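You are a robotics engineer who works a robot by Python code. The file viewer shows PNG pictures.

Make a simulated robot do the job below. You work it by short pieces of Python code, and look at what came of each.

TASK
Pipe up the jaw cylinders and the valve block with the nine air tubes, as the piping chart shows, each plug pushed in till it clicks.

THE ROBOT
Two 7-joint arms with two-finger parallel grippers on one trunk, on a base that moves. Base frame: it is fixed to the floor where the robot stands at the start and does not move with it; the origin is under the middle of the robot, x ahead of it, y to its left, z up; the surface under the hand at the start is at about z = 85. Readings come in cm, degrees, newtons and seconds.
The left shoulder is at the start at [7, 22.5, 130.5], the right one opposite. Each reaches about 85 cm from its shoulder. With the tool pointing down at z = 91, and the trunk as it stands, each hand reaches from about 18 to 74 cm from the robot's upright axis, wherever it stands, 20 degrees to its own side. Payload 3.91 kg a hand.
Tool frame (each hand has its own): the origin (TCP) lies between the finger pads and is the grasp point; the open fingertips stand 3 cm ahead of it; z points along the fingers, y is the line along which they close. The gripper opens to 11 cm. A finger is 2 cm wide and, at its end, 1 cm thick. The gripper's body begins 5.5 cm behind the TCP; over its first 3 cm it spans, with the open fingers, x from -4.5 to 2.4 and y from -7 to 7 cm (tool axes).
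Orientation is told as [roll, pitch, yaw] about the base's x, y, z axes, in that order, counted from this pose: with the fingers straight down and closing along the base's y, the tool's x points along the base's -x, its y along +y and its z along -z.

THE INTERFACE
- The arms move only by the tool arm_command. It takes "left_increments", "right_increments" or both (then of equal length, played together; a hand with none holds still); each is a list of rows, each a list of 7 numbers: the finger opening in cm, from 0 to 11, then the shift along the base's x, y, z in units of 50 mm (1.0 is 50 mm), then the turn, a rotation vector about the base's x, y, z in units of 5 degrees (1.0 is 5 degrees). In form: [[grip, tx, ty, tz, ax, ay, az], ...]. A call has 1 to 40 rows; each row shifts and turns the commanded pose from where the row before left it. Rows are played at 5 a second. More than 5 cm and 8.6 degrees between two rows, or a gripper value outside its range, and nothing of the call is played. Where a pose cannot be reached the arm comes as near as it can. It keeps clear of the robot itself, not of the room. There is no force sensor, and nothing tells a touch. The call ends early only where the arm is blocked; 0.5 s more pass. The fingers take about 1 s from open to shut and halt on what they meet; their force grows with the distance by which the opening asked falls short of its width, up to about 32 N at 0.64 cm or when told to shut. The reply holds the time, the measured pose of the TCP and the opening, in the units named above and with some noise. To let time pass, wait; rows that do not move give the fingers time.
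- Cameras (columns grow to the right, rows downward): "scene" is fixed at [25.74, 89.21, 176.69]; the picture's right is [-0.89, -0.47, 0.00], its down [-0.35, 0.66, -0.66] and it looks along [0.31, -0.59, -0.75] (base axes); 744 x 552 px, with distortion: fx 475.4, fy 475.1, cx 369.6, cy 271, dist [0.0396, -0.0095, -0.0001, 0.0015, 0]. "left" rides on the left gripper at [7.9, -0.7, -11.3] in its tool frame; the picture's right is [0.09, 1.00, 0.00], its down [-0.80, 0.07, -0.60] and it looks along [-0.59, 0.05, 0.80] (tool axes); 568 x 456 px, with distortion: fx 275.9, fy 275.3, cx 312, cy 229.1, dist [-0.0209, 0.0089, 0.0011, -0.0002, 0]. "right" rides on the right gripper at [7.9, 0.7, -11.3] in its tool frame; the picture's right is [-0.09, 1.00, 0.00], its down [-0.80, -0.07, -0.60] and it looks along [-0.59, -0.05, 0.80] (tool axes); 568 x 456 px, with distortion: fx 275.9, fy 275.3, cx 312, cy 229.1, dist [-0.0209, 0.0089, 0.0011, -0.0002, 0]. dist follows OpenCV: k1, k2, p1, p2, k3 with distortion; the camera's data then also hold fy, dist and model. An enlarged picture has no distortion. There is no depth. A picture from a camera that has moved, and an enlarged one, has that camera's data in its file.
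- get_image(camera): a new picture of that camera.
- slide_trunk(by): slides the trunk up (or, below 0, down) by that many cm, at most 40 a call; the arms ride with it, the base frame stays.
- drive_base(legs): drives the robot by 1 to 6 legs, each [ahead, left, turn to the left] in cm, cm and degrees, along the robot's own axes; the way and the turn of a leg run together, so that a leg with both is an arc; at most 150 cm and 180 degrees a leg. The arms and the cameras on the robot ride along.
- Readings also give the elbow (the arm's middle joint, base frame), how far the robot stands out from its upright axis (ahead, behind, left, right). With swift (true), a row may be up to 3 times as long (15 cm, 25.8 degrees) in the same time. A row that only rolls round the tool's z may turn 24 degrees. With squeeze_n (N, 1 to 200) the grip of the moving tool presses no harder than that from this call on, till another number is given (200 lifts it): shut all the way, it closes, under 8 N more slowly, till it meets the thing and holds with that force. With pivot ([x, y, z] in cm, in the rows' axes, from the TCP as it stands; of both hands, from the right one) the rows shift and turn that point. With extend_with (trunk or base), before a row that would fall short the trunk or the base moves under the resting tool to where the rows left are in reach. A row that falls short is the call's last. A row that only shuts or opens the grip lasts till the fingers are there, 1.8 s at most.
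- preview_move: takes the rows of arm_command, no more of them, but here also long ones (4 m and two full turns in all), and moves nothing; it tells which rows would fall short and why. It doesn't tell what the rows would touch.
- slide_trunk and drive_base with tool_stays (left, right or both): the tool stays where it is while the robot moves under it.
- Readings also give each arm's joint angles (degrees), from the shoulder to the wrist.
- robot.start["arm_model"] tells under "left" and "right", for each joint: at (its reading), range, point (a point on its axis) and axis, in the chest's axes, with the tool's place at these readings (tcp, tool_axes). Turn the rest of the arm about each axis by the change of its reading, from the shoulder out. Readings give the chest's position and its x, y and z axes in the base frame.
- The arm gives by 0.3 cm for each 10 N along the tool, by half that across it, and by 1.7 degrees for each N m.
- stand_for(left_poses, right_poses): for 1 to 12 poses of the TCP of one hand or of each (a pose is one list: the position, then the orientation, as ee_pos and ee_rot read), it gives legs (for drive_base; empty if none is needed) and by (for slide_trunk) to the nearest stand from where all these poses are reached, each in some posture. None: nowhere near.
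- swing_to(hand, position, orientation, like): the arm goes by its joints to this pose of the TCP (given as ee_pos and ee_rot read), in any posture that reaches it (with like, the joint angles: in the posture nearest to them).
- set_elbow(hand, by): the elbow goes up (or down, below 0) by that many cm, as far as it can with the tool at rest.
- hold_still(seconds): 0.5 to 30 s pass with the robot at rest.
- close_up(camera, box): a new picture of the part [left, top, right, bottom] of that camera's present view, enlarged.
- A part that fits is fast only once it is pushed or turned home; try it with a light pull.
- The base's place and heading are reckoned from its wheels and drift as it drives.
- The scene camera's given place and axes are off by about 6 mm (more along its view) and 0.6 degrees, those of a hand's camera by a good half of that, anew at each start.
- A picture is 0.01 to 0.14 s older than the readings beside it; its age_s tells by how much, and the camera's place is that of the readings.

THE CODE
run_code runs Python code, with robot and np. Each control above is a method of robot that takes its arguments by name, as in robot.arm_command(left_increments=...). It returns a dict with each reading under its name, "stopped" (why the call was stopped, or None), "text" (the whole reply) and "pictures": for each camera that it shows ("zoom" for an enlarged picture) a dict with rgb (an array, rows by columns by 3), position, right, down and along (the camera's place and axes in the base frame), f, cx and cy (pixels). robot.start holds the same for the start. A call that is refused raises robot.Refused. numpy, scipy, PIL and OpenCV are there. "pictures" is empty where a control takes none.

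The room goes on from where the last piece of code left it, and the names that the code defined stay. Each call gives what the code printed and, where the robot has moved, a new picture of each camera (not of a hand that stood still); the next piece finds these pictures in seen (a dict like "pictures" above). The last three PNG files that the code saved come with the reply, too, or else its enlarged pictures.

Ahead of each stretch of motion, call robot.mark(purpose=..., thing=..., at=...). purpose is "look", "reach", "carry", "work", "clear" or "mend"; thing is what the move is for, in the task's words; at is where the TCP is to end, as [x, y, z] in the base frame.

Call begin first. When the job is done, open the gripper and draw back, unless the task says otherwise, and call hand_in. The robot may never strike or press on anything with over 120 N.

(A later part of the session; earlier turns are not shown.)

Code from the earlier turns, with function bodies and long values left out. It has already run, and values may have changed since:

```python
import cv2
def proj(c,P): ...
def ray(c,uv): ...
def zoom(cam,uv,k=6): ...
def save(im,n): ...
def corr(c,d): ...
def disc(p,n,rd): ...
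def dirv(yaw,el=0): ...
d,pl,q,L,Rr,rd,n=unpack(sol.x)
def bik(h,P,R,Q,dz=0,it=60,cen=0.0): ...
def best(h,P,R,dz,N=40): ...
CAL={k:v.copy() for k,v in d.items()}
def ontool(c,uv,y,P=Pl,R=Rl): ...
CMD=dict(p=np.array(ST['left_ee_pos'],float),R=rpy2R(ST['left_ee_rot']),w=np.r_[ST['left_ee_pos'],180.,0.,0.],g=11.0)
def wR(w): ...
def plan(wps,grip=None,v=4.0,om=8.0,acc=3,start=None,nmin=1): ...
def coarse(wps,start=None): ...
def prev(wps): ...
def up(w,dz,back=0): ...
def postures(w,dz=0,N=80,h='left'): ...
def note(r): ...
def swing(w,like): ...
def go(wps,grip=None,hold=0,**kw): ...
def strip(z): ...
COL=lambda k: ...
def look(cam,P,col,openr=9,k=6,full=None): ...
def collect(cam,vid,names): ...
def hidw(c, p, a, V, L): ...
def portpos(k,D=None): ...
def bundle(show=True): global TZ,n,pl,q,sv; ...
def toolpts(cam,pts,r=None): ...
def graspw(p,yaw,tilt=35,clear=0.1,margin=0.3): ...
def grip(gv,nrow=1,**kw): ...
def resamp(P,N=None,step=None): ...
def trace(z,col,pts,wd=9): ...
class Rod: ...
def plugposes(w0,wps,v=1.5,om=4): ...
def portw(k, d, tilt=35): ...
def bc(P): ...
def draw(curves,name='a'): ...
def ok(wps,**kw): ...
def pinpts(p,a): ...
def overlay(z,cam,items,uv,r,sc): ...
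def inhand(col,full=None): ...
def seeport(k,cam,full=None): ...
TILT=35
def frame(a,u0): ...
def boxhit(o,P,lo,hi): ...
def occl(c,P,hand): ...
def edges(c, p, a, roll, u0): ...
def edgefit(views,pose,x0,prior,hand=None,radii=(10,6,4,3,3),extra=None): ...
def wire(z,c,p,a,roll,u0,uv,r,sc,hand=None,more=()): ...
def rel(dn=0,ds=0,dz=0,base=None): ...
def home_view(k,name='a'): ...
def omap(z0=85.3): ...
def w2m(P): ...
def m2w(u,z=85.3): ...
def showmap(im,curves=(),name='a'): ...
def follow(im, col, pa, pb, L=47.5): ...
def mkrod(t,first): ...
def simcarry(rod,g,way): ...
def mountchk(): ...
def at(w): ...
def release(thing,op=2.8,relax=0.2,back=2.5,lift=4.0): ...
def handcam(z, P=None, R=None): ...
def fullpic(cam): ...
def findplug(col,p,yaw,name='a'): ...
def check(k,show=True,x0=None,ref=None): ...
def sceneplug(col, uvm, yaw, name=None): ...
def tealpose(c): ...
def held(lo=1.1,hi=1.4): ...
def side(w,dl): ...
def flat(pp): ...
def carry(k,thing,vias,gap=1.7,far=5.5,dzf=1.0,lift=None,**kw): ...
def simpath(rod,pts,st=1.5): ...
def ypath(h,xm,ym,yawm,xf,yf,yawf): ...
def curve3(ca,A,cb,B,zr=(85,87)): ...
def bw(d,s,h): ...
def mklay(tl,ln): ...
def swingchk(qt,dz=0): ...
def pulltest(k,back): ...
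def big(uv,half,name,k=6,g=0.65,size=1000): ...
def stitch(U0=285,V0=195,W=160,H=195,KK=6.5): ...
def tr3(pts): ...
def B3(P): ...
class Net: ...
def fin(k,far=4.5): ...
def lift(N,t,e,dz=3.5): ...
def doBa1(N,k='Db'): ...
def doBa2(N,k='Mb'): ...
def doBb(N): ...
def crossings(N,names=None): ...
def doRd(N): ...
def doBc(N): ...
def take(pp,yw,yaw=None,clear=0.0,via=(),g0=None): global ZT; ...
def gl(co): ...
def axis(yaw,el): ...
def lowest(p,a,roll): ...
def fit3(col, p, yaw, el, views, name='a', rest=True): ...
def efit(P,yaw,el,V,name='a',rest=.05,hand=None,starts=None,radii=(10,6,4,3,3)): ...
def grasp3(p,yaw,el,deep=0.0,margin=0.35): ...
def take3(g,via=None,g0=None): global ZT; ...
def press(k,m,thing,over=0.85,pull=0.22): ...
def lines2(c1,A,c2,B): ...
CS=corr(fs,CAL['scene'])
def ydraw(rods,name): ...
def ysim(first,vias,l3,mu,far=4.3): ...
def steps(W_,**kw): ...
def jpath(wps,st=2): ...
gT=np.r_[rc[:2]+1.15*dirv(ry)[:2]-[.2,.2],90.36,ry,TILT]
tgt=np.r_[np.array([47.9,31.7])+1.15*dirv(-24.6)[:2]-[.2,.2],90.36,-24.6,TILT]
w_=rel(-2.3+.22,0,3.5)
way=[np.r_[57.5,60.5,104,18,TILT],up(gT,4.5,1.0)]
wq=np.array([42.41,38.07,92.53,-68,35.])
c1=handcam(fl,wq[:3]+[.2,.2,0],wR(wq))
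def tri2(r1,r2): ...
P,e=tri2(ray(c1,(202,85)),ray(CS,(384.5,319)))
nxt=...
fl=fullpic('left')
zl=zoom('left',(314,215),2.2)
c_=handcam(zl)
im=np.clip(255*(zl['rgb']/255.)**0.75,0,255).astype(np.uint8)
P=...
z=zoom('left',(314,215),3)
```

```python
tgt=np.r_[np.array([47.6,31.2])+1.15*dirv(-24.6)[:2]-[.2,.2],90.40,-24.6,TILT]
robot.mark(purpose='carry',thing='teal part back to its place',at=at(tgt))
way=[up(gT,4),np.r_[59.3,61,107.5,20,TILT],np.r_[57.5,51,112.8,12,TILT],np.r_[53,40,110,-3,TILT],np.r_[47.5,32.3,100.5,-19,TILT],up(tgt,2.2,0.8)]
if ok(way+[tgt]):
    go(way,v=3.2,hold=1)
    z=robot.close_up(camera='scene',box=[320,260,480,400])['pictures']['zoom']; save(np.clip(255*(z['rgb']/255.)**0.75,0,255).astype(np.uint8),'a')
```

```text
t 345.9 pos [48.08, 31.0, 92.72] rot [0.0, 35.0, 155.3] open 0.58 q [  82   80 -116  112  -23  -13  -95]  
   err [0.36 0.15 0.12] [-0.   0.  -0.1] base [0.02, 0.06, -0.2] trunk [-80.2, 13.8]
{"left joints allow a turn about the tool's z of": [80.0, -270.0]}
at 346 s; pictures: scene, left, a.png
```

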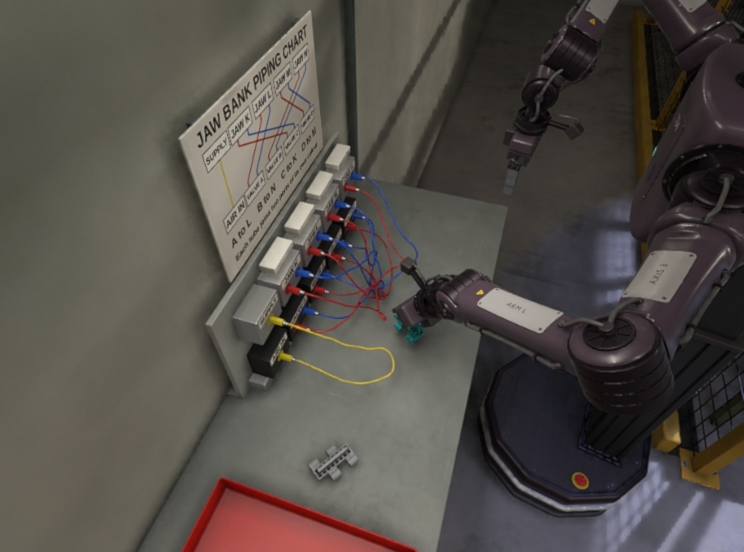

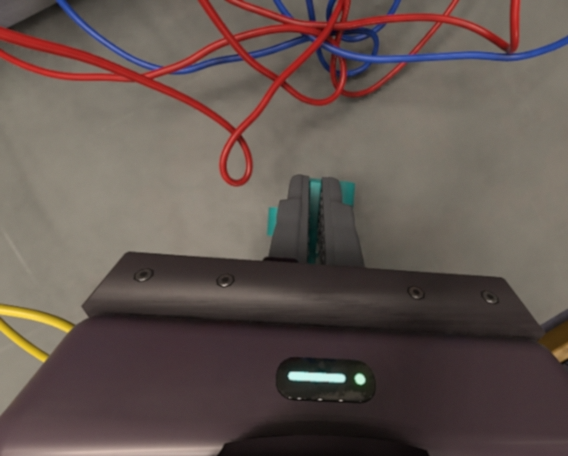

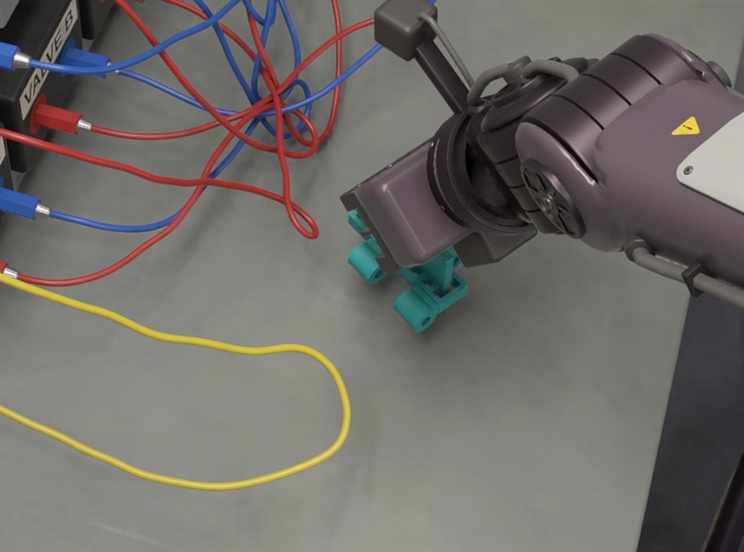

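```python
tgt[2]=90.35
go([up(tgt,0.7,0.1),tgt],v=1.0,acc=2,hold=1)
end=np.r_[46,24.5,111,-15,TILT]; robot.mark(purpose='clear',thing='teal part',at=at(end))
grip(2.6,nrow=2,squeeze_n=200)
way=[up(tgt,3.5,1.2),np.r_[46.2,29,101,-22,TILT],end]
if ok(way):
    rows,e,_=plan(way,v=3.5,acc=3); k0=4
    for i,r_ in enumerate(rows): r_[0]=2.6 if i<k0 else min(8.0,2.6+1.2*(i-k0+1))
    e['g']=rows[-1][0]; r=robot.arm_command(left_increments=rows+[[e['g'],0,0,0,0,0,0]]); CMD.update(e); note(r)
fs=robot.get_image(camera='scene')['pictures']['scene']; print('teal start',tealpose(robot.start['pictures']['scene']),'now',tealpose(fs))
z=robot.close_up(camera='scene',box=[220,150,480,410])['pictures']['zoom']; save(np.clip(255*(z['rgb']/255.)**0.75,0,255).astype(np.uint8),'a')
```

```text
t 347.1 pos [48.81, 30.86, 90.42] rot [0.0, 35.0, 155.3] open 0.58 q [  79   76 -116  108  -19  -13  -95]  
   err [0.36 0.34 0.07] [-0.   0.  -0.1] base [0.02, 0.06, -0.2] trunk [-80.2, 13.8]
{"left joints allow a turn about the tool's z of": [80.0, -270.0]}
t 348.3 pos [48.77, 30.74, 90.51] rot [0.1, 35.0, 155.3] open 2.53 q [  79   76 -116  108  -19  -13  -95]  
   err [0.32 0.22 0.16] [-0.07  0.03 -0.16] base [0.02, 0.06, -0.2] trunk [-80.2, 13.8]
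{"left joints allow a turn about the tool's z of": [80.0, -270.0]}
t 351.1 pos [46.15, 24.8, 110.93] rot [0.1, 35.0, 164.8] open 8.02 q [104  80 -99 133 -64 -16 -55]  
   err [ 0.15  0.3  -0.07] [-0.08  0.02 -0.26] base [0.02, 0.06, -0.2] trunk [-80.2, 13.8]
{"left joints allow a turn about the tool's z of": [110.0, -220.0]}
teal start (array([49.2, 32.7]), -40, array([1.3, 2.4])) now (array([47.5, 31.6]), -40, array([1.3, 2.4]))
at 351 s; pictures: scene, left, a.png
```

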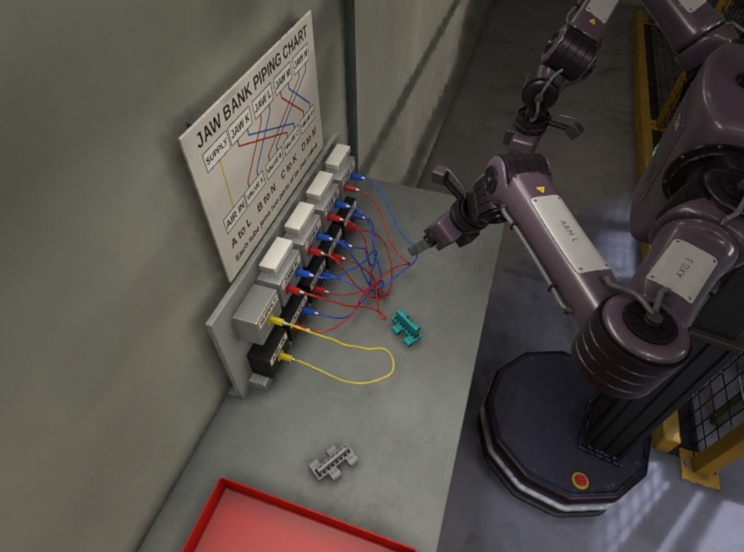

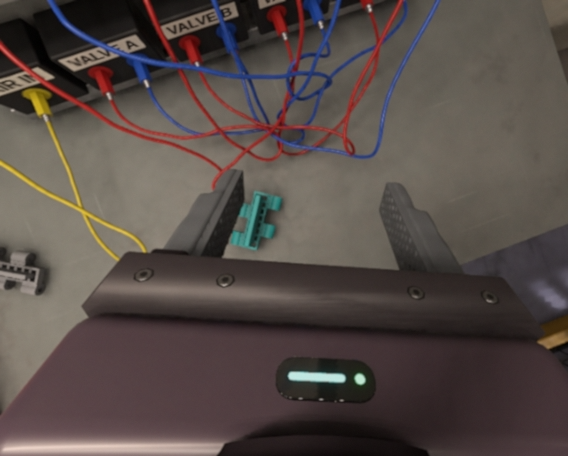

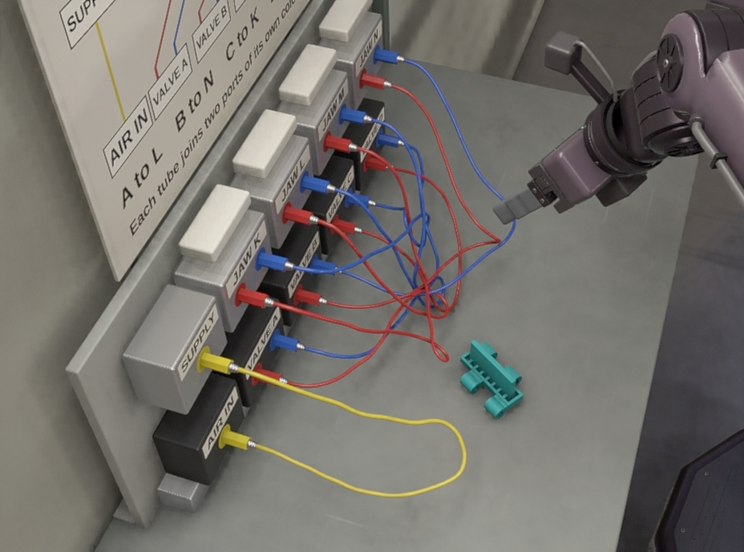

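```python
rowsim=[]
for keys in (['SUP','Kr','Kb','Lr','Lb','Mr'],['Mb','Nr','Nb','AIR','Ar','Ab'],['Br','Bb','Cr','Cb','Dr','Db']):
    ims=[]
    for k in keys:
        z=zoom('scene',proj(CS,q[k]-1.6*n)[0],6); c=corr(z,CAL['scene']); u0=proj(c,q[k]-1.6*n)[0]; half=2.7*c['f']/np.linalg.norm(q[k]-c['position']); kk=110/half
        M=np.array([[kk,0,110-kk*u0[0]],[0,kk,110-kk*u0[1]]]); im=cv2.warpAffine(np.clip(255*(z['rgb']/255.)**0.65,0,255).astype(np.uint8),M,(220,220),flags=cv2.INTER_CUBIC)
        for d_ in (0,2.6):
            for u in (proj(c,disc(q[k]-d_*n,n,.66)[::5])-u0)*kk+110: cv2.circle(im,tuple(np.round(u).astype(int)),1,(0,255,0),-1)
        cv2.putText(im,k,(4,18),0,0.6,(255,255,0),2); ims.append(im)
    rowsim.append(np.hstack(ims))
save(np.vstack(rowsim),'a')
z=robot.close_up(camera='scene',box=[170,10,350,290])['pictures']['zoom']; save(z['rgb'],'b')
STIM=stitch(285,165,160,170,6.5); save(STIM,'c')
```

```text
at 351 s; pictures: a.png, b.png, c.png
```

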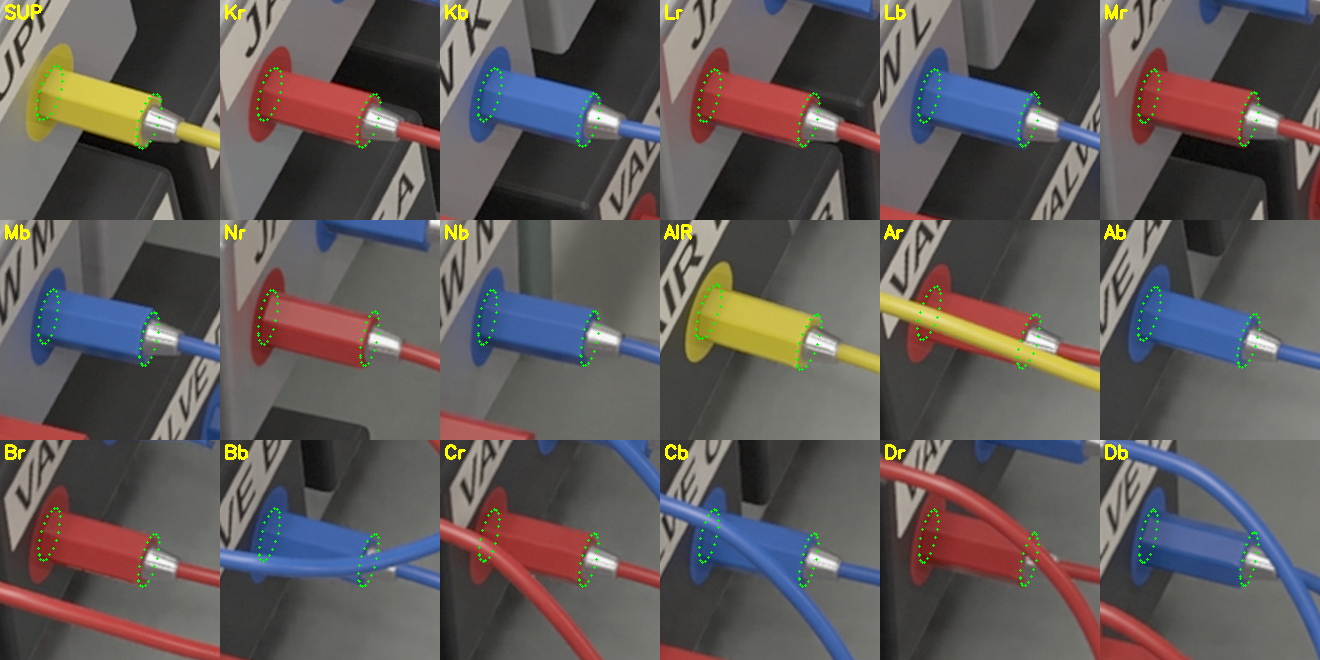

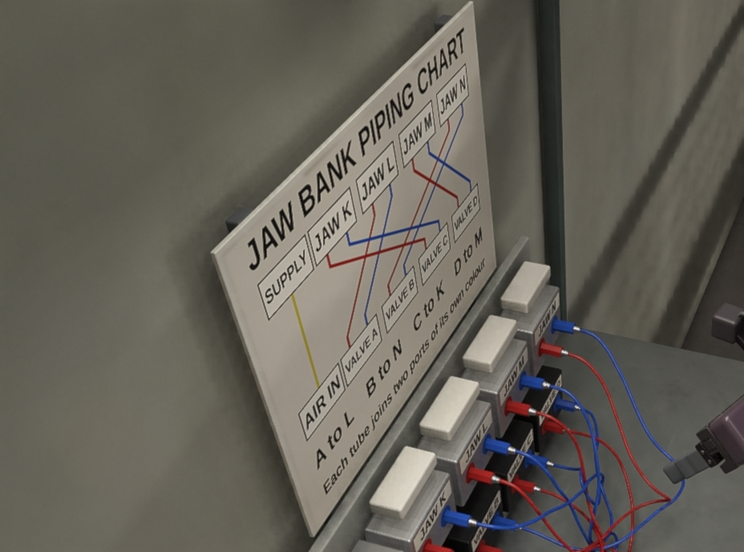

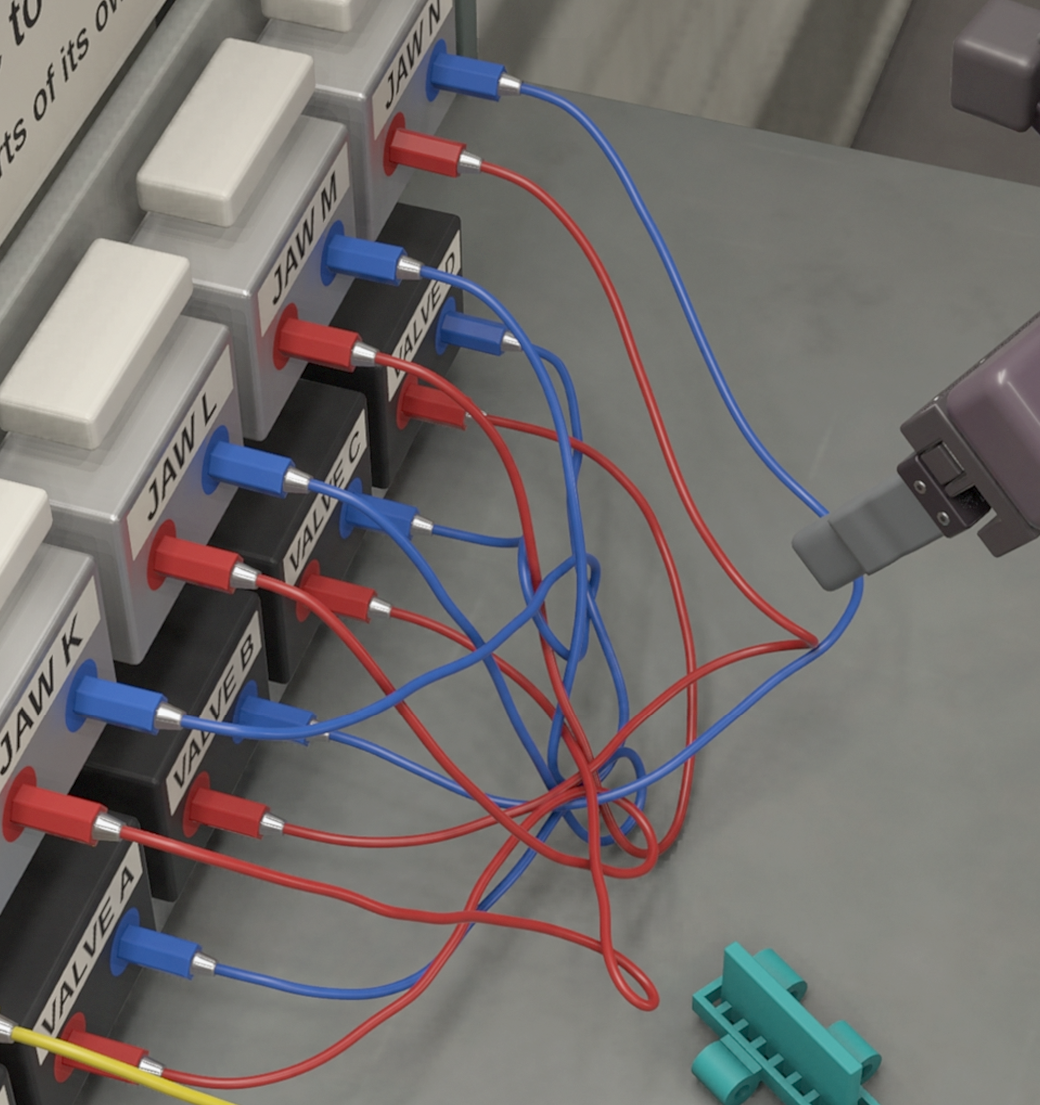

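Request:
hand_in()

```text
Handed in.
```

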